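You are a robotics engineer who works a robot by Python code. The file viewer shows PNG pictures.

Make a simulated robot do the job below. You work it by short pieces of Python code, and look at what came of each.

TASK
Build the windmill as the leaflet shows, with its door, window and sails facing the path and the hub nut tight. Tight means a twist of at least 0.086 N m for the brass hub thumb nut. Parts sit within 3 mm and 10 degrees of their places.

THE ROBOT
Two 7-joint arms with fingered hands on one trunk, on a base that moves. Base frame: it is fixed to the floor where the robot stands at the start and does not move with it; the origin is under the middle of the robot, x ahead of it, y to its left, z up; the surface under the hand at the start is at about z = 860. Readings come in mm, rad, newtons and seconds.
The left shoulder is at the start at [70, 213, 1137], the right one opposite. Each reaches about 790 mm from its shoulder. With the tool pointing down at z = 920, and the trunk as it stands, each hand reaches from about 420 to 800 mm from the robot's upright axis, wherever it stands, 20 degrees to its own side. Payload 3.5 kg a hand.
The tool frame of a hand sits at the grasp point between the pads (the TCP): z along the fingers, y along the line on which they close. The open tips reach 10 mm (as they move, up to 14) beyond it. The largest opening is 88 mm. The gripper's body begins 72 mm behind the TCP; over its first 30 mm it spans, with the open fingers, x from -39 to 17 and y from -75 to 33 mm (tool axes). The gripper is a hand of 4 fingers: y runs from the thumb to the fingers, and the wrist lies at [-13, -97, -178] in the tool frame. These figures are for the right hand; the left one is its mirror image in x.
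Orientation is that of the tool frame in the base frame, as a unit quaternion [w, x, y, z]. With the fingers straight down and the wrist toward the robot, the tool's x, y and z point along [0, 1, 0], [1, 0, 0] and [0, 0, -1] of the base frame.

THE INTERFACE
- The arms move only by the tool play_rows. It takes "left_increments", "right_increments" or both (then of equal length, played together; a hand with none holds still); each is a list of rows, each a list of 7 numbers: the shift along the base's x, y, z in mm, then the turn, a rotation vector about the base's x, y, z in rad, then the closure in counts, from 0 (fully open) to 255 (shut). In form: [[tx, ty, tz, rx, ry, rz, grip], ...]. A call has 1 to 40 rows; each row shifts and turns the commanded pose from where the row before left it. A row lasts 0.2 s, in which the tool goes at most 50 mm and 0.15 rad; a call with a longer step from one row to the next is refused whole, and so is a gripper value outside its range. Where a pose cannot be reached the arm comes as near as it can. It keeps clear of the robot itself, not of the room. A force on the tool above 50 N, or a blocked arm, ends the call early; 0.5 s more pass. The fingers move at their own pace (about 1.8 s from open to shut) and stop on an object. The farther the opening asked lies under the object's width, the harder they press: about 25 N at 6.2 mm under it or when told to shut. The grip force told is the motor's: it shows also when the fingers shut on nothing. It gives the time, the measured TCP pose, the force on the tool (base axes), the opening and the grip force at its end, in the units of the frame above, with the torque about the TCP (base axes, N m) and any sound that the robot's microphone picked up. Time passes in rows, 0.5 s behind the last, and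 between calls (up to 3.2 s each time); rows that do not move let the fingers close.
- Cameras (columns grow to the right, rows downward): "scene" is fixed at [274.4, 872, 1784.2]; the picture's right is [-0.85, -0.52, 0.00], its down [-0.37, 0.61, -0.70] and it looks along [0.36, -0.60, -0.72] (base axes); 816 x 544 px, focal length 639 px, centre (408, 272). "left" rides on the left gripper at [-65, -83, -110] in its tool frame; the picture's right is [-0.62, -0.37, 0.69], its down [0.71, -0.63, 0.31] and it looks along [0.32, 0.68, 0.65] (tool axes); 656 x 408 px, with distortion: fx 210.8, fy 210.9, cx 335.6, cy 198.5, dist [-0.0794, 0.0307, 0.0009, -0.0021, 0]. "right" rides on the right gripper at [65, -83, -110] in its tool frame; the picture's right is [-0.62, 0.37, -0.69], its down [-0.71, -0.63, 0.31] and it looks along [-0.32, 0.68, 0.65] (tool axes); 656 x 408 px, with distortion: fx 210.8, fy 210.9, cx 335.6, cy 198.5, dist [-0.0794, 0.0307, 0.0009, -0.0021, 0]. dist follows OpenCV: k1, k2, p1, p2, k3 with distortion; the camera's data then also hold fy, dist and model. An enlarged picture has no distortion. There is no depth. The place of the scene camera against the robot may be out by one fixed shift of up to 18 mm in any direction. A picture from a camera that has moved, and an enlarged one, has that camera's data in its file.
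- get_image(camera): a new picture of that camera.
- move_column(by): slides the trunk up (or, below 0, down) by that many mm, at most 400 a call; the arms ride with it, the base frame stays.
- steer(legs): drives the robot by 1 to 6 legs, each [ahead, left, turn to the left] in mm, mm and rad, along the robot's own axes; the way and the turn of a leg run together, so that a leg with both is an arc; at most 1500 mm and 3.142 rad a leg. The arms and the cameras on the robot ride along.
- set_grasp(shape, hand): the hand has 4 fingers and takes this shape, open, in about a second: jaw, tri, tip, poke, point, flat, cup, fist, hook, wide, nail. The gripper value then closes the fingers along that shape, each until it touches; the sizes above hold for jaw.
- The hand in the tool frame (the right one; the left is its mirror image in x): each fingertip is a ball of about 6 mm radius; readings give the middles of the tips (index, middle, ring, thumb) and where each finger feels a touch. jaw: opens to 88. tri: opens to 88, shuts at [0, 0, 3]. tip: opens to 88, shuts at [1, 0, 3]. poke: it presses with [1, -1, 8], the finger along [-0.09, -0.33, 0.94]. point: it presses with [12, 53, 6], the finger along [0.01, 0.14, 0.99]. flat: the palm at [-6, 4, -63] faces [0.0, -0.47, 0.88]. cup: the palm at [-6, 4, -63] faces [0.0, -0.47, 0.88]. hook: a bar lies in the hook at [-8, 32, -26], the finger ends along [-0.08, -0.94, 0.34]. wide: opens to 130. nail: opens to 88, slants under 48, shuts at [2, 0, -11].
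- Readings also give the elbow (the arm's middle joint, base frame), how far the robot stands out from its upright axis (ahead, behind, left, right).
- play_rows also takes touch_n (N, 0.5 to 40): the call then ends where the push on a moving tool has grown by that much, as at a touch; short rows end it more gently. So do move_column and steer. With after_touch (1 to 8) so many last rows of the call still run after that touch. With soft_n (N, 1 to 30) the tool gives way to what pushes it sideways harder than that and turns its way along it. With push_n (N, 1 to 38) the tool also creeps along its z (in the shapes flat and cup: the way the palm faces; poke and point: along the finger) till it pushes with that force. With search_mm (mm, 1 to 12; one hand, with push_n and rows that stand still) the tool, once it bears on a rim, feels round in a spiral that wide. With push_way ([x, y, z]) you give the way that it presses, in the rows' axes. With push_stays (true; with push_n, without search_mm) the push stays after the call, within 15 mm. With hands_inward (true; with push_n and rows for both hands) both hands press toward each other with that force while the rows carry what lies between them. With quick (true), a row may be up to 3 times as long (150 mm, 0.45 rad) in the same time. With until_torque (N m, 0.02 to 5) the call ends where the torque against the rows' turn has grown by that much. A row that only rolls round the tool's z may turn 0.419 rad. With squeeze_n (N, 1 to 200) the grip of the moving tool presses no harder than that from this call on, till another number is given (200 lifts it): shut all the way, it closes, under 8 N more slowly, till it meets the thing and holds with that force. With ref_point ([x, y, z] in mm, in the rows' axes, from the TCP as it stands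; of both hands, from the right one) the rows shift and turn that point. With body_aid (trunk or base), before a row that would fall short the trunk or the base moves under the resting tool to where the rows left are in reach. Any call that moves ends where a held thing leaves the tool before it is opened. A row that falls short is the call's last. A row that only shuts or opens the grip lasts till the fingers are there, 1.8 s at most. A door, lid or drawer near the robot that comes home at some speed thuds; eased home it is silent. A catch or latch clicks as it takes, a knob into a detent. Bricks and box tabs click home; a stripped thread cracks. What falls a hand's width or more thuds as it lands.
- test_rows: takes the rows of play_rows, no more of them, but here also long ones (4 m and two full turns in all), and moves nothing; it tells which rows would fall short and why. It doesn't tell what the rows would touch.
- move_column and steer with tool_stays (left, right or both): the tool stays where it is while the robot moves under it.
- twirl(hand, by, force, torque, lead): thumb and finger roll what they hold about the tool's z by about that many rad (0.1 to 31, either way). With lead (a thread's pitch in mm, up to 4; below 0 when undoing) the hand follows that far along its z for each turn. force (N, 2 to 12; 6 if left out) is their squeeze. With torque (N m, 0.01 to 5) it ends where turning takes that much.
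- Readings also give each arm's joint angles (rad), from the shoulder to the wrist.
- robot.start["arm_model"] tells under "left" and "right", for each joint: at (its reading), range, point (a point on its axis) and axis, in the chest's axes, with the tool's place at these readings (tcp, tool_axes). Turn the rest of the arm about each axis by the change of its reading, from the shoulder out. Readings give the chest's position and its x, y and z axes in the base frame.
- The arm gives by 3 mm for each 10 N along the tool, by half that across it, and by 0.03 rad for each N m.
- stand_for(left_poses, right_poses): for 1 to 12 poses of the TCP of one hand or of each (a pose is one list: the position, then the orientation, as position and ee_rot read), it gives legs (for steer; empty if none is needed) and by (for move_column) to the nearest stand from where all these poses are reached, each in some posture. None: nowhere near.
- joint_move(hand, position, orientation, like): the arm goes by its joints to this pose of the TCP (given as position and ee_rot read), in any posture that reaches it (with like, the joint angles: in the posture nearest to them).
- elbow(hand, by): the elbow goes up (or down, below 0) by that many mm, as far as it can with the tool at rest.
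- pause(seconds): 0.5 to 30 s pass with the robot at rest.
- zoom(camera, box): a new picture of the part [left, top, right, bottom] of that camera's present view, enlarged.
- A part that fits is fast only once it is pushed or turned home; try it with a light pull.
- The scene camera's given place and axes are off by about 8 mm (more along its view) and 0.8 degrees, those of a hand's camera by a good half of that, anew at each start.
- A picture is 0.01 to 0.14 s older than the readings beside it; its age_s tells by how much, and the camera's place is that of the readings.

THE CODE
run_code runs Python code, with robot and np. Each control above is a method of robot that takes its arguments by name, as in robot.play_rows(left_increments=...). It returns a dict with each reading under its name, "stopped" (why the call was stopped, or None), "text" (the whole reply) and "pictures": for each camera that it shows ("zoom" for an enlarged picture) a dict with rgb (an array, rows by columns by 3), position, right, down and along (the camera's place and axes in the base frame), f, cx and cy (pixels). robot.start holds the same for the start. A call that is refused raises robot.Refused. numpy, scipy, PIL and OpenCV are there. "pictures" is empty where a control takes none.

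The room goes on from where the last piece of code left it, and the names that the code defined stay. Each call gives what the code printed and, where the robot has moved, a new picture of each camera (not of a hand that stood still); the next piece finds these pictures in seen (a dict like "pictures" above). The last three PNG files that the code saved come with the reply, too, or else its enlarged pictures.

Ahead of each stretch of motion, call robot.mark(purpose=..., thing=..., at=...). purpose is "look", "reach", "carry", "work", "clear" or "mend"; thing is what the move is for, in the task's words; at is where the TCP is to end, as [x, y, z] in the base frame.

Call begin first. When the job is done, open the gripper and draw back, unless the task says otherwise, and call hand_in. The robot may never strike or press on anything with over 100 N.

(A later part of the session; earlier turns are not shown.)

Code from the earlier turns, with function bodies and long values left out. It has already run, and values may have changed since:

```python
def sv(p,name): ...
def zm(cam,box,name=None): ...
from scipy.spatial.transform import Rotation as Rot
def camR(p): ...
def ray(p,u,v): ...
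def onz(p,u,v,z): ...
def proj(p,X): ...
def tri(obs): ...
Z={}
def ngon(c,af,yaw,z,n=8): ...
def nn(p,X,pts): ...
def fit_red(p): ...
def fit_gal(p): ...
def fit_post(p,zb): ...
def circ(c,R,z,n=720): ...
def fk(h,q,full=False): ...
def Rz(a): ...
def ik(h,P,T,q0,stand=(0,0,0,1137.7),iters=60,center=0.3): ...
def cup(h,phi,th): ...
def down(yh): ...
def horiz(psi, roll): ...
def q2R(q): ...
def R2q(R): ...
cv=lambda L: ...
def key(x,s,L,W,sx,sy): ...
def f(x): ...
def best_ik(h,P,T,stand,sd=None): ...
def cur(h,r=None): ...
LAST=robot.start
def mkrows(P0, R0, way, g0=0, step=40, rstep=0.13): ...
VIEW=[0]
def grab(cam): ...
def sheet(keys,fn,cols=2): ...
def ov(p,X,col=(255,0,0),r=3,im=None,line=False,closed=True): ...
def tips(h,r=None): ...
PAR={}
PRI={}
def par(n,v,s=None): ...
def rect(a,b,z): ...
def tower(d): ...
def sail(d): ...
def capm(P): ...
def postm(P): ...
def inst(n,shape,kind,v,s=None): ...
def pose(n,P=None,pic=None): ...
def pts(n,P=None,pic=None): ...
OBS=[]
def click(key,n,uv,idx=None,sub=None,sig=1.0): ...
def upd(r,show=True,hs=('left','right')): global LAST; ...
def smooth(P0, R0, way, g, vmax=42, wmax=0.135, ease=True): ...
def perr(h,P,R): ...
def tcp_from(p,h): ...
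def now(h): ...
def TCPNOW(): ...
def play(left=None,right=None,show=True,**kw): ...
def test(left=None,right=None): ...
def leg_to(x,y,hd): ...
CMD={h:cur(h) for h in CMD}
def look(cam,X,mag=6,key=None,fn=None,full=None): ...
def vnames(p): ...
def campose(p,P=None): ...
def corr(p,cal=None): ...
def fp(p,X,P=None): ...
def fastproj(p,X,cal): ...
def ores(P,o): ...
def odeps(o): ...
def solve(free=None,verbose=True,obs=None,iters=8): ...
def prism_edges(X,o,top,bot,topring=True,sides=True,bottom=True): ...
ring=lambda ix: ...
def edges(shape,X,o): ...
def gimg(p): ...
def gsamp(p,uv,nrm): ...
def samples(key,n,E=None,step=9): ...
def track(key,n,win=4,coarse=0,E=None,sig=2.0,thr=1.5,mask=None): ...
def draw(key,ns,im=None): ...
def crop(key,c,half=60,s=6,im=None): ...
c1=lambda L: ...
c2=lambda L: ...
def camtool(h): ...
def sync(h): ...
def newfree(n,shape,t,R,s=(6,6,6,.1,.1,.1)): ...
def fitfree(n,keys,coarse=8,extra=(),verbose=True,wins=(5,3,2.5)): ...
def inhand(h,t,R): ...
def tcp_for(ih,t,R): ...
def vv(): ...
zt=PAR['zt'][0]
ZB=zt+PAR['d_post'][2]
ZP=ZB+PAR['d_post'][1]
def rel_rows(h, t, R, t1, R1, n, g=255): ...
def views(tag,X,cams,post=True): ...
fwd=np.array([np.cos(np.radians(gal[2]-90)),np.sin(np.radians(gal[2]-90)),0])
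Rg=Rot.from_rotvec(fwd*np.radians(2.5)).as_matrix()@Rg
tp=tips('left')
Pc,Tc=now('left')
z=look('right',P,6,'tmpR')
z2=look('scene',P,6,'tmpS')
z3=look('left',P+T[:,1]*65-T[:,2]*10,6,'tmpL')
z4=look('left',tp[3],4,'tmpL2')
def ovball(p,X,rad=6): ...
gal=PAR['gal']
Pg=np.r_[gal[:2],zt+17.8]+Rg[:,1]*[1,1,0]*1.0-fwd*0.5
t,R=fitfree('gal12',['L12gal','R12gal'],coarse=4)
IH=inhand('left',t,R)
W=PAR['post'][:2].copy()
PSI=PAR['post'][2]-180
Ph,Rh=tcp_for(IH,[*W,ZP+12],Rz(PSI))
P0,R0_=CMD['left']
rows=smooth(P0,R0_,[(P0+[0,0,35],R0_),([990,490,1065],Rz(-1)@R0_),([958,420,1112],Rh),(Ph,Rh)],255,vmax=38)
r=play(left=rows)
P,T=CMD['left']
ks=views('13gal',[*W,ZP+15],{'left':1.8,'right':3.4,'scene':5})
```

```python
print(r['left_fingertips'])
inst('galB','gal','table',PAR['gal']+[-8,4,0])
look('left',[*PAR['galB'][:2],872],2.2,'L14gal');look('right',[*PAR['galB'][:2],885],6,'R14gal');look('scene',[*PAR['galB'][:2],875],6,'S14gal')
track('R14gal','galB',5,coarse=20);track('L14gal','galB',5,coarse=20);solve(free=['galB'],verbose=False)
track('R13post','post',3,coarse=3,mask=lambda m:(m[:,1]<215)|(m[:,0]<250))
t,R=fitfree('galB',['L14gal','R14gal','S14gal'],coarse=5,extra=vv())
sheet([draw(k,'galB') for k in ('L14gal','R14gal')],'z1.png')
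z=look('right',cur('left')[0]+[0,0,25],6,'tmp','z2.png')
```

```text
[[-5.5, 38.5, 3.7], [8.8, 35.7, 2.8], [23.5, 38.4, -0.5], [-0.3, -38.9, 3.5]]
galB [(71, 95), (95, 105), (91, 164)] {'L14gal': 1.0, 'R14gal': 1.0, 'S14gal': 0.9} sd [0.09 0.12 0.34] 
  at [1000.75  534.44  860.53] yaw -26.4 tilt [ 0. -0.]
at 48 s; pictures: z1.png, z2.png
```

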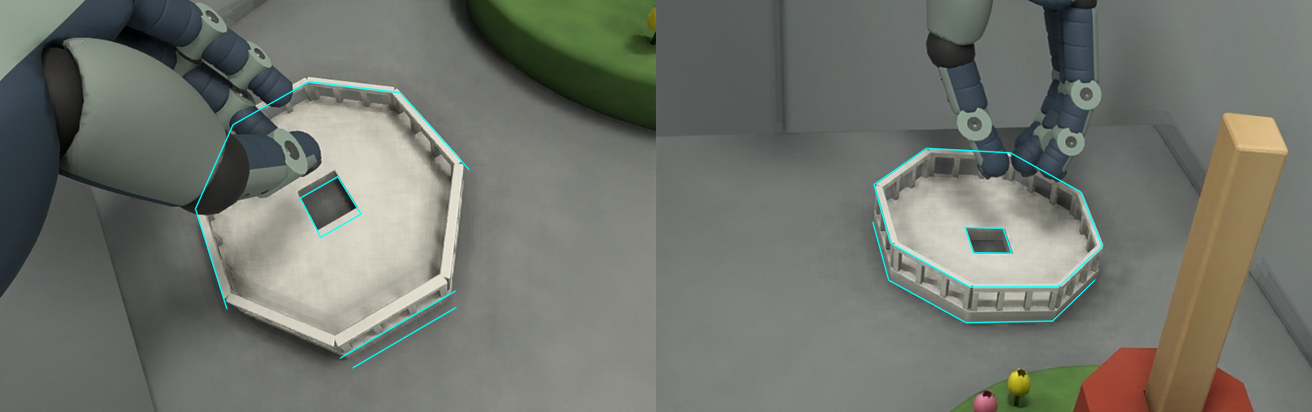

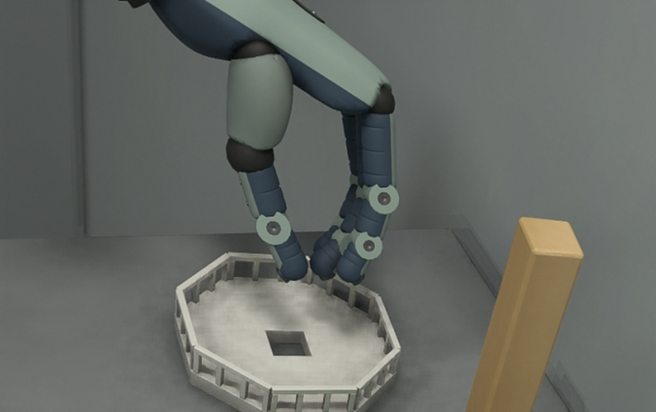

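```python
OBS[:]=[o for o in OBS if o[0]!='L14gal' and o[1] not in('gal13',)]
t,R=fitfree('galB',['R14gal','S14gal'],coarse=3,extra=[n for n in vv() if 'right' in n])
vn='v_left%d'%VIEW[0];par(vn,np.zeros(6),[6,6,6,.005,.005,.005])
for w,c in ((6,14),(4,0),(3,0)):
    track('L14gal','galB',w,coarse=c);solve(free=[vn],verbose=False)
print(PAR[vn],camR(Z['L14gal'])@PAR[vn][:3]);print(now('left')[0],cur('left')[0],Z['L14gal']['position'],Z['L13post']['position'],seen['left']['position'])
sv(draw('L14gal','galB'),'z1.png')
```

```text
galB [(96, 105), (90, 164)] {'R14gal': 1.0, 'S14gal': 1.0} sd [0.09 0.12 0.43] 
  at [1000.86  534.29  860.53] yaw -26.22 tilt [ 0. -0.]
[-0.9  1.1 -0.7 -0.   0.  -0. ] [-0.15  1.57  0.09]
[1012.64  529.76  913.74] [1014.3  530.4  913.7] [ 931.1  564.  1038.2] [ 931.3  563.6 1037.4] [ 931.3  563.5 1037.8]
at 48 s; pictures: z1.png
```

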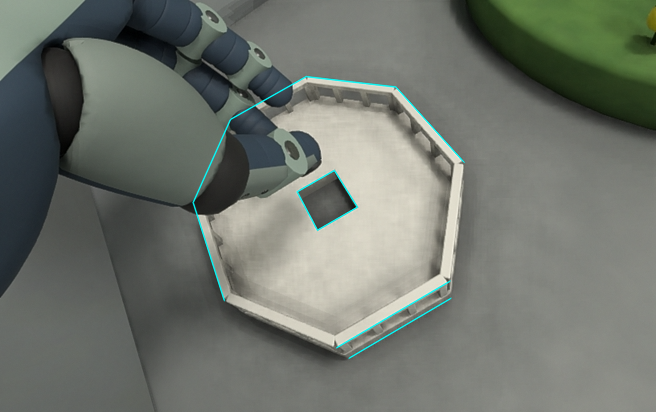

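```python
def vnames(p):
    if p['cam']=='scene': return ['scene']
    n=f"v_{p['cam']}{p['view']}"
    if n not in PAR: par(n,np.zeros(6),[.8,.8,.8,.002,.002,.002])
    out=[p['cam'],n]
    if p.get('stand',0)>0:
        s=f"st{p['stand']}"
        if s not in PAR: par(s,np.zeros(3),[1.5,1.5,.1])
        out.append(s)
    return out
for n in PRI:
    if n.startswith('v_'): PRI[n]=(np.zeros(6),np.array([.8,.8,.8,.002,.002,.002]))
gal=PAR['galB'];fwd=np.array([np.cos(np.radians(gal[2]-90)),np.sin(np.radians(gal[2]-90)),0])
Rg=Rot.from_rotvec(fwd*np.radians(8.5)).as_matrix()@cup('left',gal[2]-90,60)
Pg=np.r_[gal[:2],zt+12.3]+Rg[:,1]*[1,1,0]*1.5+fwd*0.5
for nm,q in dict(ix=[-4.5,48,3],mid=[9.9,47,3.3],ring=[23.2,45,.3],thumb=[-.7,-58,-3.3],knee=[0,-51,-17.8]).items(): print(nm,(Pg+Rg@q)[2]-zt)
robot.mark(purpose='mend',thing='gallery',at=list(map(float,Pg)))
sync('left');P0,R0_=CMD['left']
rows=[[0,0,0,0,0,0,0]]+smooth(P0,R0_,[(Pg+[0,0,24],Rg),(Pg,Rg)],0,vmax=14);test(left=rows)
r=play(left=rows+[[0,0,0,0,0,0,255]]*2,squeeze_n=10);print(r['left_fingertips'],r.get('left_mean force'))
P,T=cur('left');print('contact heights',[None if q is None else round((P+T@q)[2]-zt,1) for q in r['left_touch']],'tips',tips('left')[:,2]-zt)
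look('left',[*gal[:2],872],1.8,'L15gal');look('right',[*gal[:2],885],6,'R15gal')
sheet([draw('L15gal','galB'),Z['R15gal']['rgb']],'z1.png')
```

```text
ix 19.050598839533905
mid 11.52492135347336
ring 7.221885627109032
thumb 6.899702152635996
knee 20.00764898341629
left 6 every row is in reach
t 53.3 stopped: None
left [1000.8  534.9  874.2] F [0.1, 0.7, 1.2] T [0.08, 0.14, 0.0] w 92.7 g 9.9 q [ 1.54  0.75  0.73  1.01 -0.25 -0.44 -0.72]
  err left [ 1.17 -1.71 -1.35] [-0.17 -0.19  0.02]
  touch [[-4.7, 45.5, 1.3], [8.6, 44.7, -3.4], [20.0, 42.2, 2.5], [0.9, -52.4, 0.4]]
[[-4.9, 50.2, 1.8], [9.1, 46.9, 3.2], [23.5, 47.4, 0.3], [-1.2, -52.8, -0.4]] [-0.2, -0.06, 0.94]
contact heights [np.float64(21.4), np.float64(18.7), np.float64(7.7), np.float64(5.3)] tips [21.73 13.14  8.59  7.01]
at 53 s; pictures: scene, left, z1.png
```

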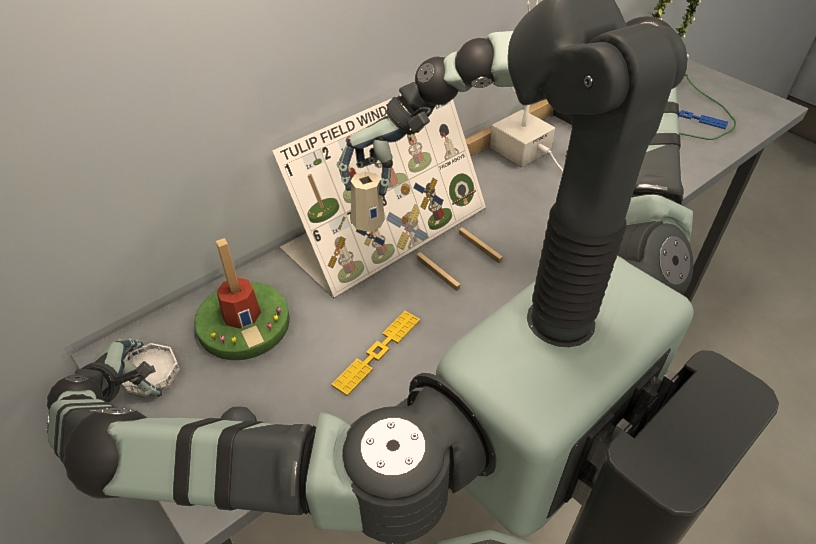

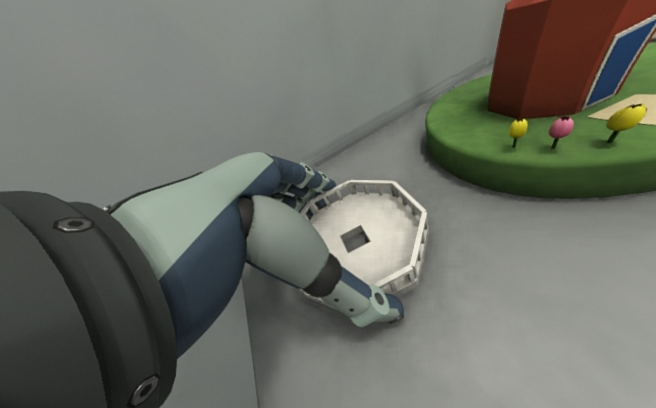

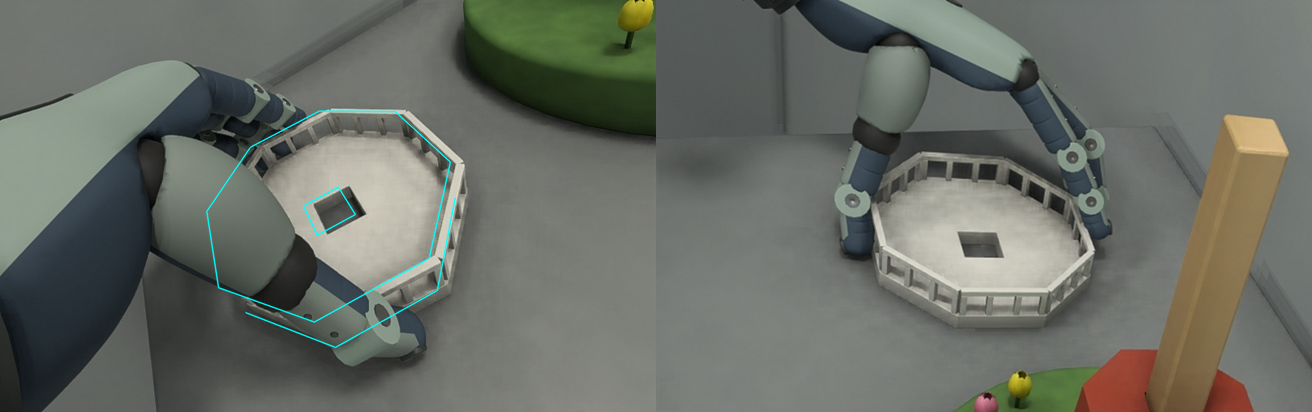

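```python
t,R=pose('galB');newfree('gal15','gal',t+[-3,-3,0],Rz(-4)@R);t,R=fitfree('gal15',['L15gal','R15gal'],coarse=12,wins=(7,4,3,2.5))
IH=inhand('left',t,R);print(IH[0])
Ph,Rh=tcp_for(IH,[*W,ZP+12],Rz(PSI))
robot.mark(purpose='carry',thing='gallery',at=list(map(float,Ph-[0,0,ZP+12-ZB-64.3])))
r=play(left=[[0,0,3,0,0,0,255],[0,0,6,0,0,0,255],[0,0,8,0,0,0,255],[0,0,8,0,0,0,255]]);print(r['left_fingertips'])
P,T=CMD['left'];newfree('gal16','gal',P+T@IH[0],T@IH[1])
look('left',P,1.8,'L16gal');look('right',P,6,'R16gal')
t,R=fitfree('gal16',['L16gal','R16gal'],coarse=8,wins=(7,4,3,2.5))
sheet([draw('L15gal','gal15'),draw('R15gal','gal15'),draw('L16gal','gal16'),draw('R16gal','gal16')],'z1.png')
```

```text
gal15 [(89, 124), (101, 107)] {'L15gal': 0.8, 'R15gal': 1.1} sd [0.14 0.12 0.15] [0.23 0.23 0.42]
  at [996.45 532.5  861.6 ] yaw -27.44 tilt [-0.13 -0.16]
[ 2.57 -6.26 10.57]
t 54.6 stopped: None
left [1000.8  535.   897.9] F [0.6, 0.7, 0.3] T [-0.02, -0.03, 0.01] w 89.9 g 10.2 q [ 1.64  0.78  0.69  1.09 -0.21 -0.43 -0.72]
  err left [ 1.17 -1.81 -0.05] [-0.25 -0.12 -0.09]
  touch [[-4.7, 47.2, 1.4], [8.6, 46.3, -3.2], [20.6, 44.3, 1.8], [-1.3, -45.6, -8.2]]
[[-4.9, 50.2, 1.8], [9.1, 46.9, 3.2], [23.5, 47.4, 0.3], [-0.8, -51.2, 0.1]]
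gal16 [(88, 121), (103, 109)] {'L16gal': 0.8, 'R16gal': 0.6} sd [0.14 0.12 0.14] [0.23 0.22 0.43]
  at [997.73 530.23 884.87] yaw -26.91 tilt [-0.91  0.99]
at 55 s; pictures: scene, left, z1.png
```

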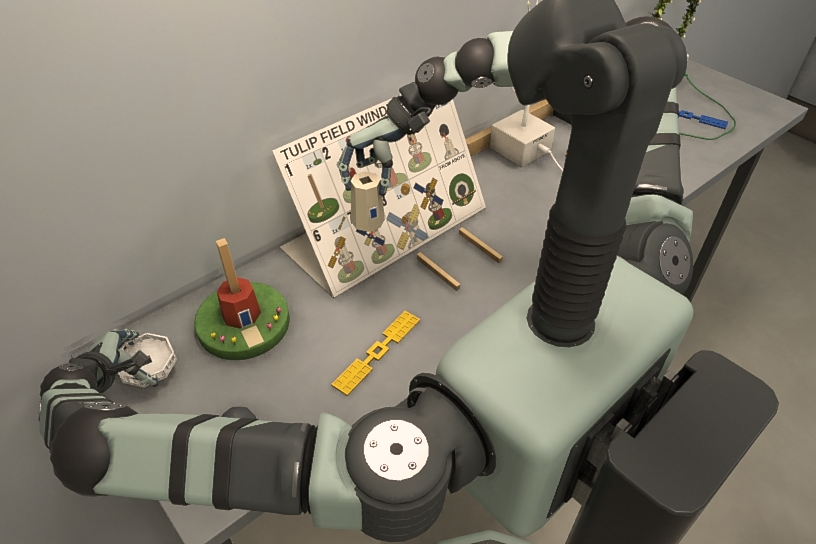

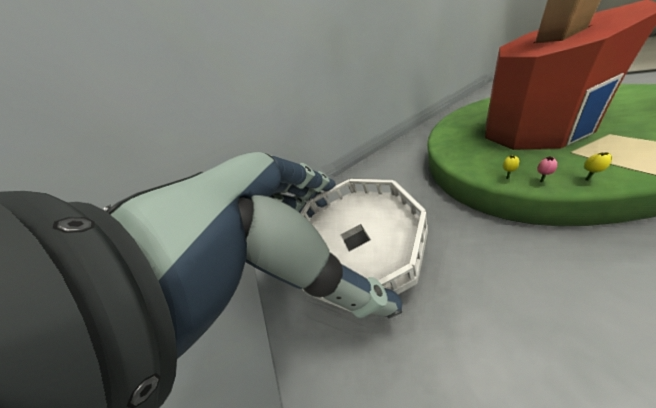

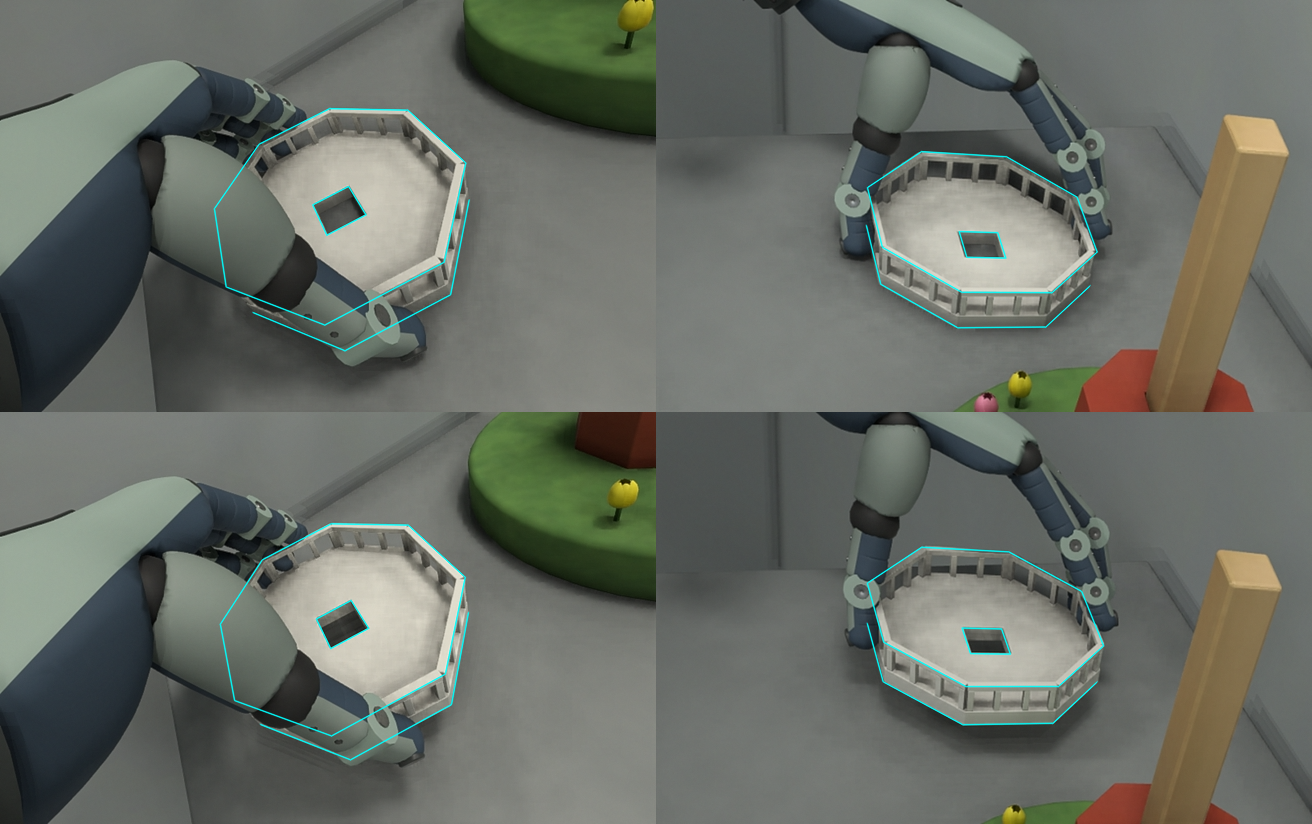

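```python
IH=inhand('left',t,R);print(IH[0])
Ph,Rh=tcp_for(IH,[*W,ZP+10],Rz(PSI))
P0,R0_=CMD['left']
rows=smooth(P0,R0_,[([992,505,1030],R0_),([960,428,1106],Rh),(Ph,Rh)],255,vmax=30);test(left=rows)
r=play(left=rows)
P,T=CMD['left'];newfree('gal17','gal',P+T@IH[0],T@IH[1])
ks=views('17gal',[*W,ZP+15],{'left':1.8,'right':3.4,'scene':5})
look('right',[*W,975],3.6,'R17post')
track('R17post','post',3,coarse=4,mask=lambda m:((m[:,1]>135)&(m[:,1]<215))|(m[:,0]<250));track('R17post','redF',3,coarse=4)
solve(free=vv(),verbose=False)
t,R=fitfree('gal17',ks,coarse=10,extra=vv(),wins=(7,4,3,2.5));print('offset',t-[*W,ZP],PSI)
sheet([draw(k,['gal17','post']) for k in ks]+[draw('R17post',['post','redF'])],'z1.png')
```

```text
[ 2.31 -4.39 13.06]
left 12 every row is in reach
t 57.9 stopped: None
left [ 937.   368.2 1089.9] F [0.1, 0.2, -0.1] T [0.0, 0.04, 0.01] w 90.4 g 10.1 q [ 2.18  0.6   0.75  1.55  0.21 -0.21 -0.44]
  err left [-0.15 -2.29  0.19] [-0.17 -0.02 -0.33]
  touch [[-4.2, 44.6, 2.5], [7.9, 45.0, -2.3], [20.5, 42.9, 2.5], [-1.1, -48.1, -7.9]]
gal17 [(85, 121), (88, 95), (109, 130)] {'L17gal': 0.5, 'R17gal': 0.6, 'S17gal': 0.5} sd [0.24 0.19 0.23] [0.18 0.15 0.38]
  at [ 934.17  364.26 1074.3 ] yaw -29.97 tilt [-1.52 -1.6 ]
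offset [1.9  0.87 7.17] -29.617533420275635
at 58 s; pictures: scene, left, z1.png
```

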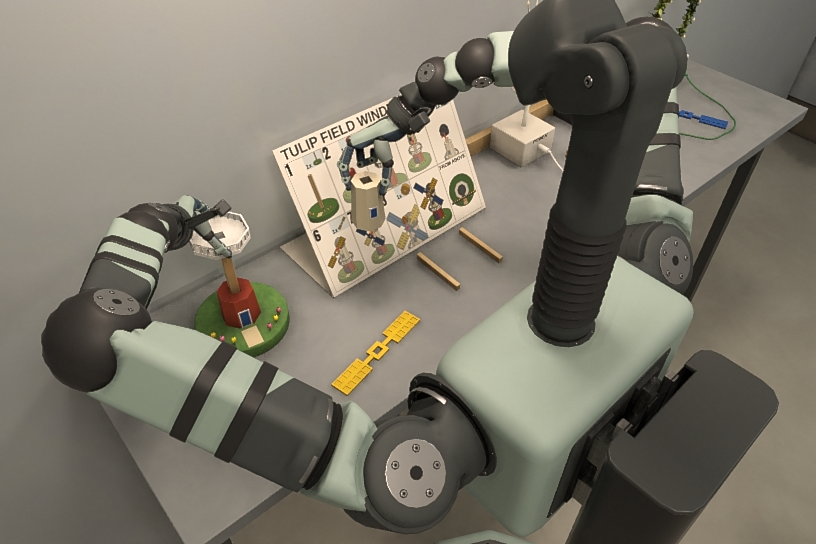

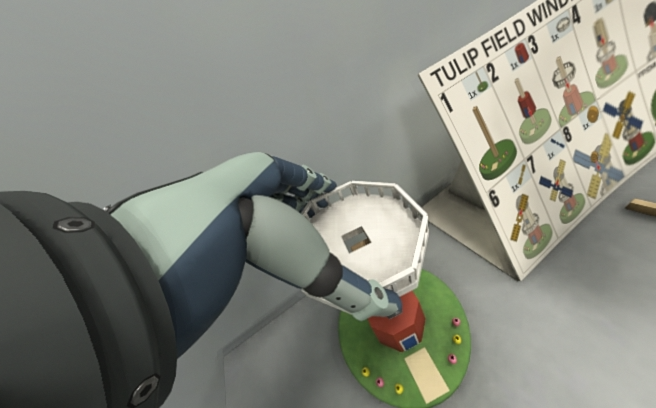

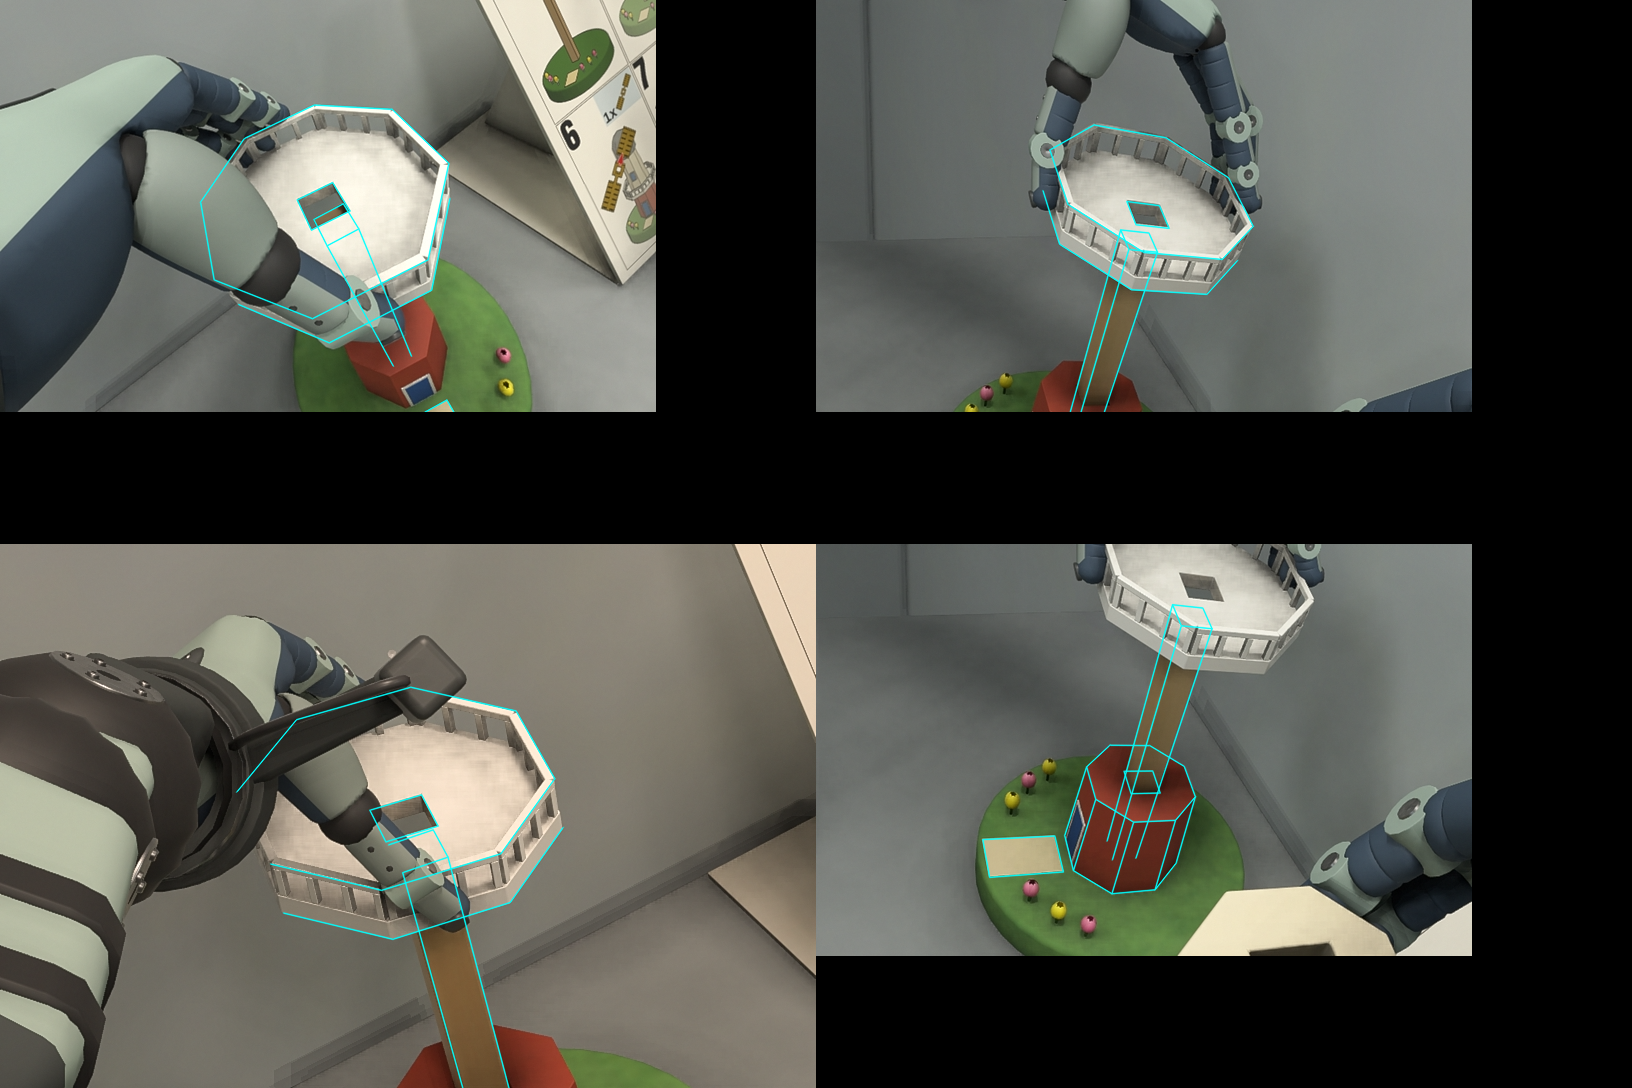

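```python
ZR=ZB+PAR['d_red'][2]
rows,dR=rel_rows('left',t,R,[*W,ZP+3],Rz(PSI),3)
dz=ZP+3-ZR;rows+=[[0,0,-2.5,0,0,0,255]]*4+[[0,0,-5,0,0,0,255]]*int((dz-10)/5);rem=dz-10-5*int((dz-10)/5)+1.5;rows+=[[0,0,-rem/2,0,0,0,255]]*2
print(len(rows),sum(w[2] for w in rows));Pst_r=cur('left')[0]
r=play(left=rows,touch_n=3.5);print('went',cur('left')[0]-Pst_r)
newfree('galF','gal',np.r_[W,ZR],Rz(PSI))
P,T=CMD['left'];tt=P+T@IH[0];print(tt-[*W,ZR])
ks=views('18gal',[*W,ZR+25],{'left':1.8,'right':3.4,'scene':5})
sheet([draw(k,['galF','post']) for k in ks],'z1.png')
```

```text
30 -123.23677921030048
t 62.5 stopped: stopped in row 20 (left hand): the force on the tool changed by as much as was asked; the commanded pose now lies on the row's line, as far along as the tool got
left [ 935.2  366.5 1020.5] F [1.6, -1.0, -1.1] T [-0.01, 0.01, 0.02] w 90.5 g 10.3 q [ 2.    0.62  0.77  1.54  0.12 -0.13 -0.51]
  touch [[-3.9, 46.6, 3.3], [10.0, 46.2, -2.4], [21.4, 44.5, 2.9], [-0.2, -45.1, -8.9]]
["stopped in row 20 (left hand): the force on the tool changed by as much as was asked; the commanded pose now lies on the row's line, as far along as the tool got"]
went [ -1.8  -1.7 -69.4]
[-2.04  0.27 55.06]
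at 62 s; pictures: scene, left, z1.png
```

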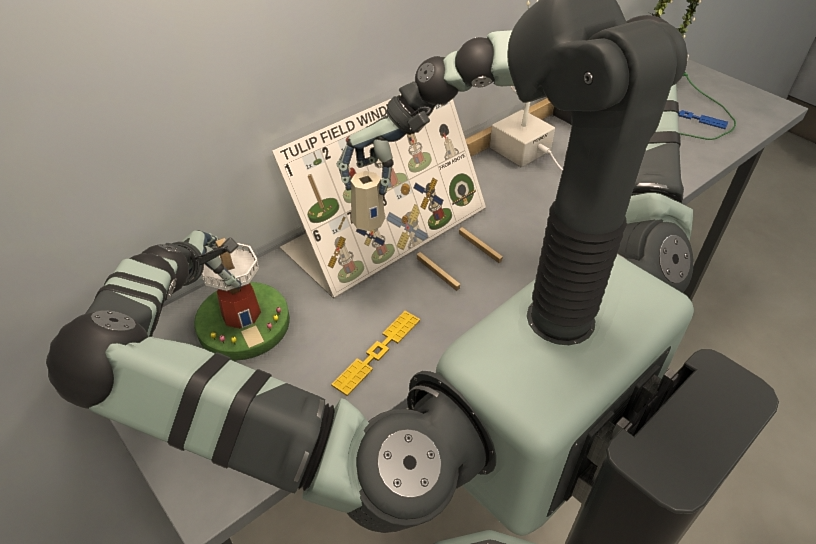

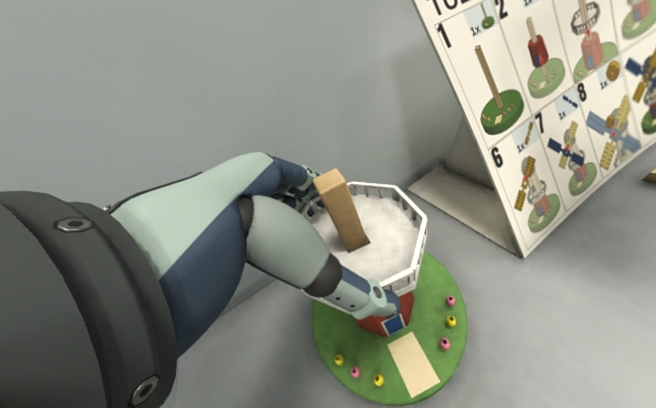

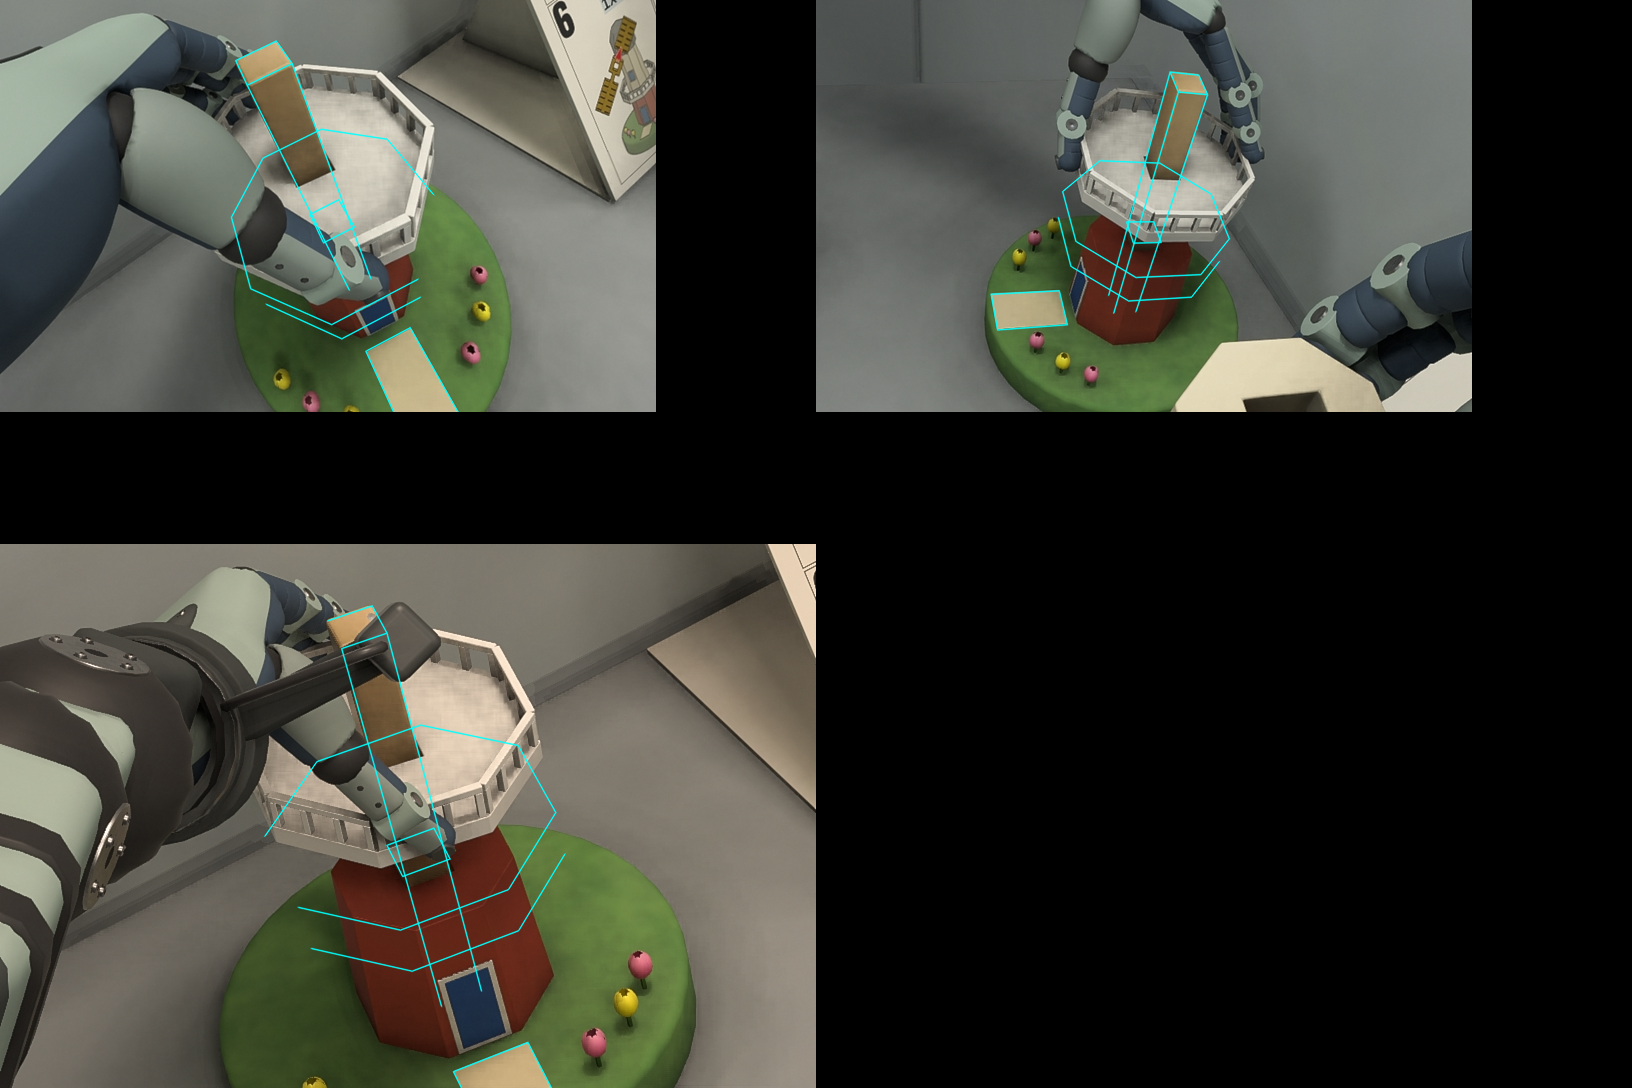

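```python
newfree('gal18','gal',np.r_[W,ZR+52],Rz(PSI));t,R=fitfree('gal18',ks,coarse=10,extra=vv(),wins=(7,4,3,2.5));print(t-[*W,ZR])
dz=t[2]-ZR;d=np.r_[W-t[:2],0]*0.7+np.array([.85,-.53,0])*0.7;print(d)
rv=Rot.from_matrix(Rz(PSI)@R.T).as_rotvec()*0.7;print(np.degrees(rv))
n=int((dz-4)/5);rem=dz-5*n+1.5
rows=[[d[0]/2,d[1]/2,-5,*(rv/2),255]]*2+[[0,0,-5,0,0,0,255]]*(n-2)+[[0,0,-rem/3,0,0,0,255]]*3
Pst_r=cur('left')[0];r=play(left=rows,touch_n=3.5);print('went',cur('left')[0]-Pst_r,dz)
ks=views('19gal',[*W,ZR+25],{'left':1.8,'right':3.4,'scene':5})
newfree('gal19','gal',np.r_[W,ZR],Rz(PSI));t,R=fitfree('gal19',ks,coarse=10,extra=vv(),wins=(7,4,3,2.5));print(t-[*W,ZR])
sheet([draw(k,['gal19','post']) for k in ks],'z1.png')
```

```text
gal18 [(62, 102), (72, 88), (100, 126)] {'L18gal': 0.5, 'R18gal': 0.5, 'S18gal': 0.5} sd [0.44 0.37 0.5 ] [0.23 0.2  0.43]
  at [ 931.43  363.8  1004.55] yaw -29.95 tilt [-1.07 -1.86]
[-0.85  0.41 51.86]
[ 1.19 -0.66  0.  ]
[-1.3   0.75  0.23]
t 65.2 stopped: None
left [935.9 367.1 969.4] F [0.1, -0.3, 0.2] T [-0.02, -0.04, 0.0] w 89.3 g 10.1 q [ 1.86  0.6   0.75  1.48  0.   -0.1  -0.54]
  err left [ 0.49 -1.26 -2.26] [ 0.32  0.35 -0.22]
  touch [[-4.2, 45.1, 1.9], [8.6, 44.8, -2.4], [20.7, 42.5, 1.7], [-1.6, -46.2, -9.7]]
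went [  0.7   0.6 -51.1] 51.860626193124176
gal19 [(78, 122), (67, 80), (96, 123)] {'L19gal': 0.4, 'R19gal': 0.5, 'S19gal': 0.4} sd [0.44 0.37 0.53] [0.24 0.21 0.39]
  at [932.   363.38 954.4 ] yaw -29.12 tilt [0.24 0.37]
[-0.28 -0.01  1.71]
at 65 s; pictures: scene, left, z1.png
```

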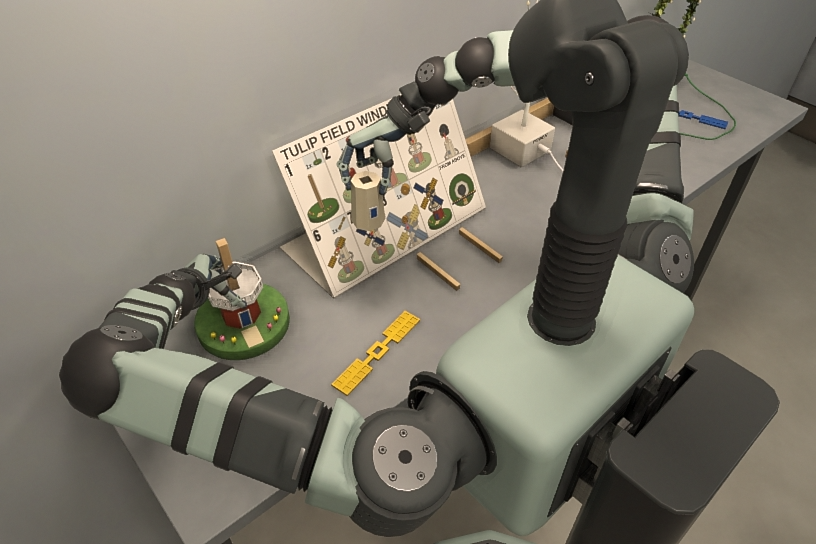

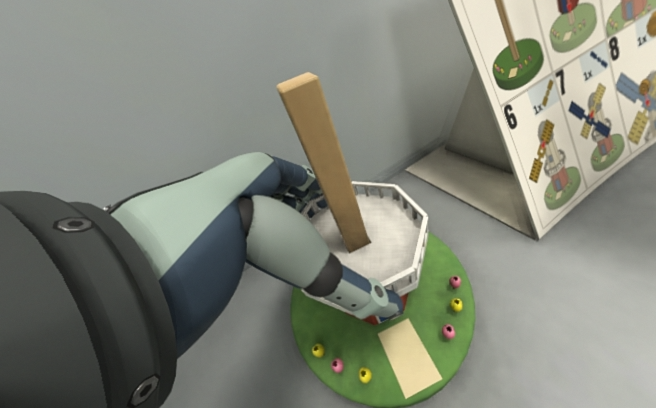

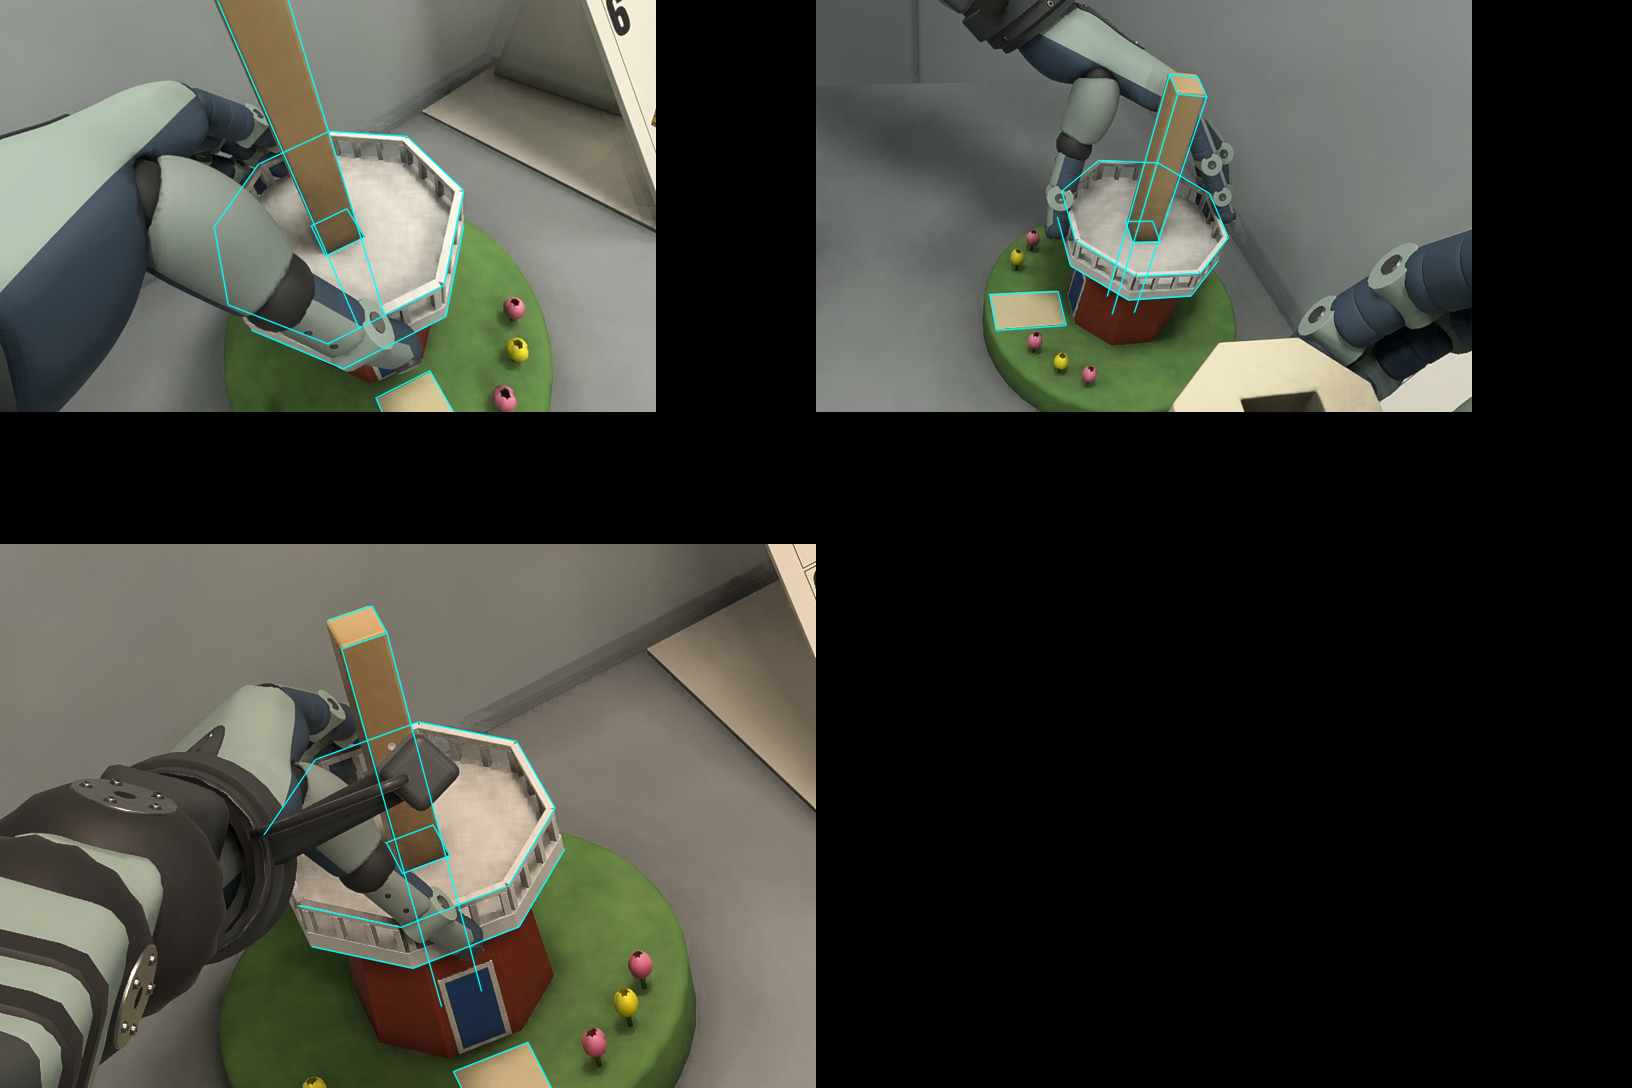

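```python
sync('right');P,T=CMD['right'];print(P)
Rt=Rz(np.degrees(np.arctan2(T[1,1],T[0,1]))+135);newfree('ut20','ut',P-T[:,1]*5.5-[0,0,67],Rt)
look('right',P-[0,0,12],2.6,'R20ut');look('scene',P-[0,0,22],6,'S20ut');look('left',P-[0,0,22],4,'L20ut')
t,R=fitfree('ut20',['R20ut','S20ut'],coarse=14,extra=vv(),wins=(7,4,3,2.5))
IHU=inhand('right',t,R);print(IHU[0],LAST['right_touch'])
sheet([draw(k,'ut20') for k in ('R20ut','S20ut')],'z1.png')
```

```text
[ 761.35  197.86 1141.43]
ut20 [(126, 156), (157, 166)] {'R20ut': 0.4, 'S20ut': 0.4} sd [0.23 0.3  0.3 ] [0.16 0.15 0.23]
  at [ 755.48  195.4  1071.98] yaw 148.11 tilt [0.11 0.9 ]
[-30.34  -6.4   62.48] [[7.4, 17.5, 3.7], [-7.3, 16.9, 2.4], None, [0.8, -28.5, 2.6]]
at 65 s; pictures: z1.png
```

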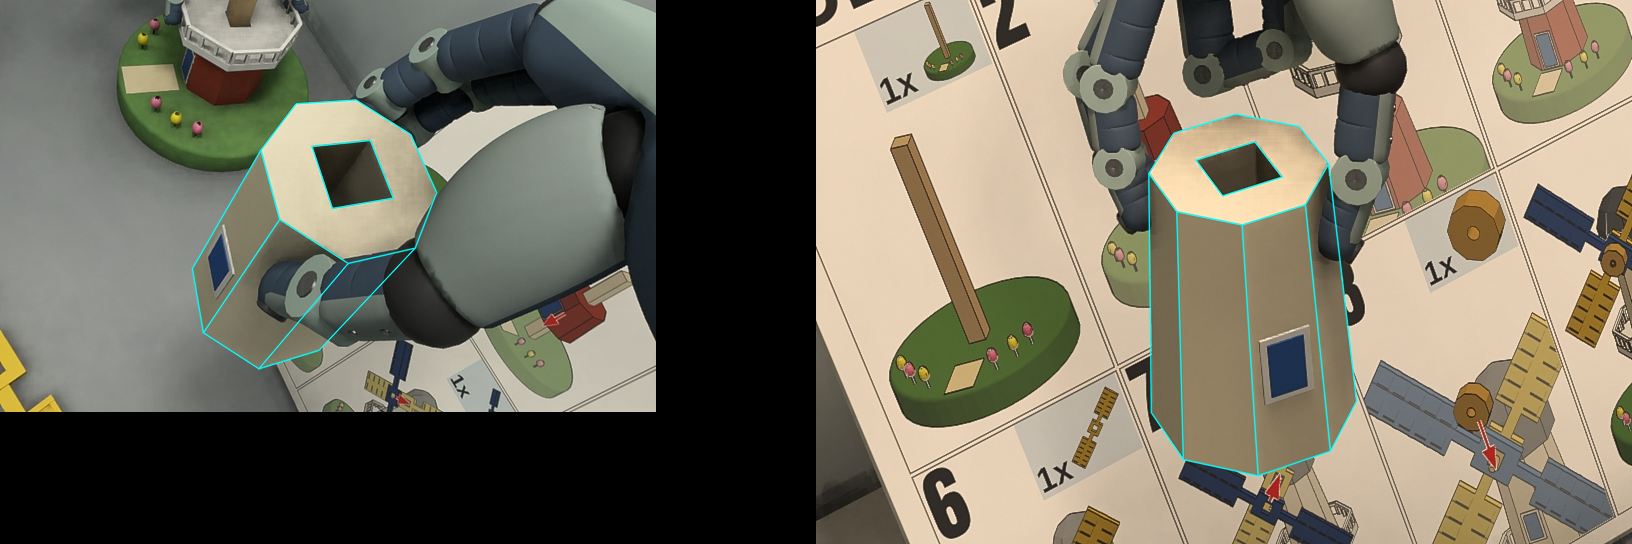

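```python
cap=PAR['cap'];Rc=down(cap[2]-225);Pc=np.r_[cap[:2],zt+23]+Rc[:,1]*2.5
P0,R0_=CMD['left']
robot.mark(purpose='clear',thing='gallery',at=list(map(float,P0-R0_[:,2]*70)))
r=play(left=[[0,0,0,0,0,0,0]]+mkrows(P0,R0_,[(P0-R0_[:,2]*12,R0_,0,1),(P0-R0_[:,2]*65,R0_,0,2)]))
P0,R0_=CMD['left']
rl=smooth(P0,R0_,[([890,490,1035],Rot.from_rotvec(0.35*Rot.from_matrix(Rc@R0_.T).as_rotvec()).as_matrix()@R0_),(Pc+[0,0,75],Rc)],0,vmax=36)
Ph,Rh=tcp_for(IHU,[*W,ZP+10],Rz(PSI+180));P1,R1=CMD['right']
rr=[[0,0,0,0,0,0,255]]*2+smooth(P1,R1,[((P1+Ph)/2+[-12,8,18],Rh),(Ph,Rh)],255,vmax=36)
test(left=rl,right=rr)
robot.mark(purpose='carry',thing='upper tower',at=list(map(float,Ph-[0,0,ZP+10-ZR-7])))
r=play(left=rl,right=rr)
P,T=CMD['right'];newfree('ut21','ut',P+T@IHU[0],T@IHU[1])
ks=views('21ut',[*W,ZP+45],{'right':2.4,'scene':5,'left':3})
look('right',[*W,ZB+40],3,'R21post');look('scene',[*W,ZR+20],5,'S21post');look('left',[*W,ZR+20],3,'L21post')
sheet([draw(k,['ut21','post','galF']) for k in ks+['S21post']],'z1.png')
```

```text
t 67.7 stopped: None
left [ 947.6  399.  1024.4] F [-0.1, 0.7, -0.9] T [0.01, 0.01, 0.05] w 129.5 g 0.1 q [ 2.    0.68  0.73  1.5   0.07 -0.22 -0.53]
  err left [ 0.22  0.89 -3.09] [ 0.2   0.28 -0.29]
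left 8 every row is in reach
right 10 every row is in reach
t 70.9 stopped: None
left [786.8 540.4 960.1] F [-0.4, -0.5, -0.6] T [0.01, 0.01, 0.01] w 129.5 g 0.1 q [ 2.48  1.    0.29  2.21  0.32  0.05 -1.34]
right [ 938.6  366.2 1145.5] F [-0.4, -0.1, 0.1] T [0.01, 0.0, -0.03] w 37.7 g 15.0 q [ 2.04 -0.05  0.9   0.82  0.3  -0.74 -0.41]
  err left [-1.56 -1.14 -1.55] [ 0.54 -0.2  -0.21]
  err right [-0.65 -1.22  1.13] [0.06 0.13 0.19]
  touch [[6.8, 18.1, 4.3], [-6.3, 17.3, 2.0], None, [-0.7, -29.0, 3.1]]
at 71 s; pictures: scene, right, left, z1.png
```

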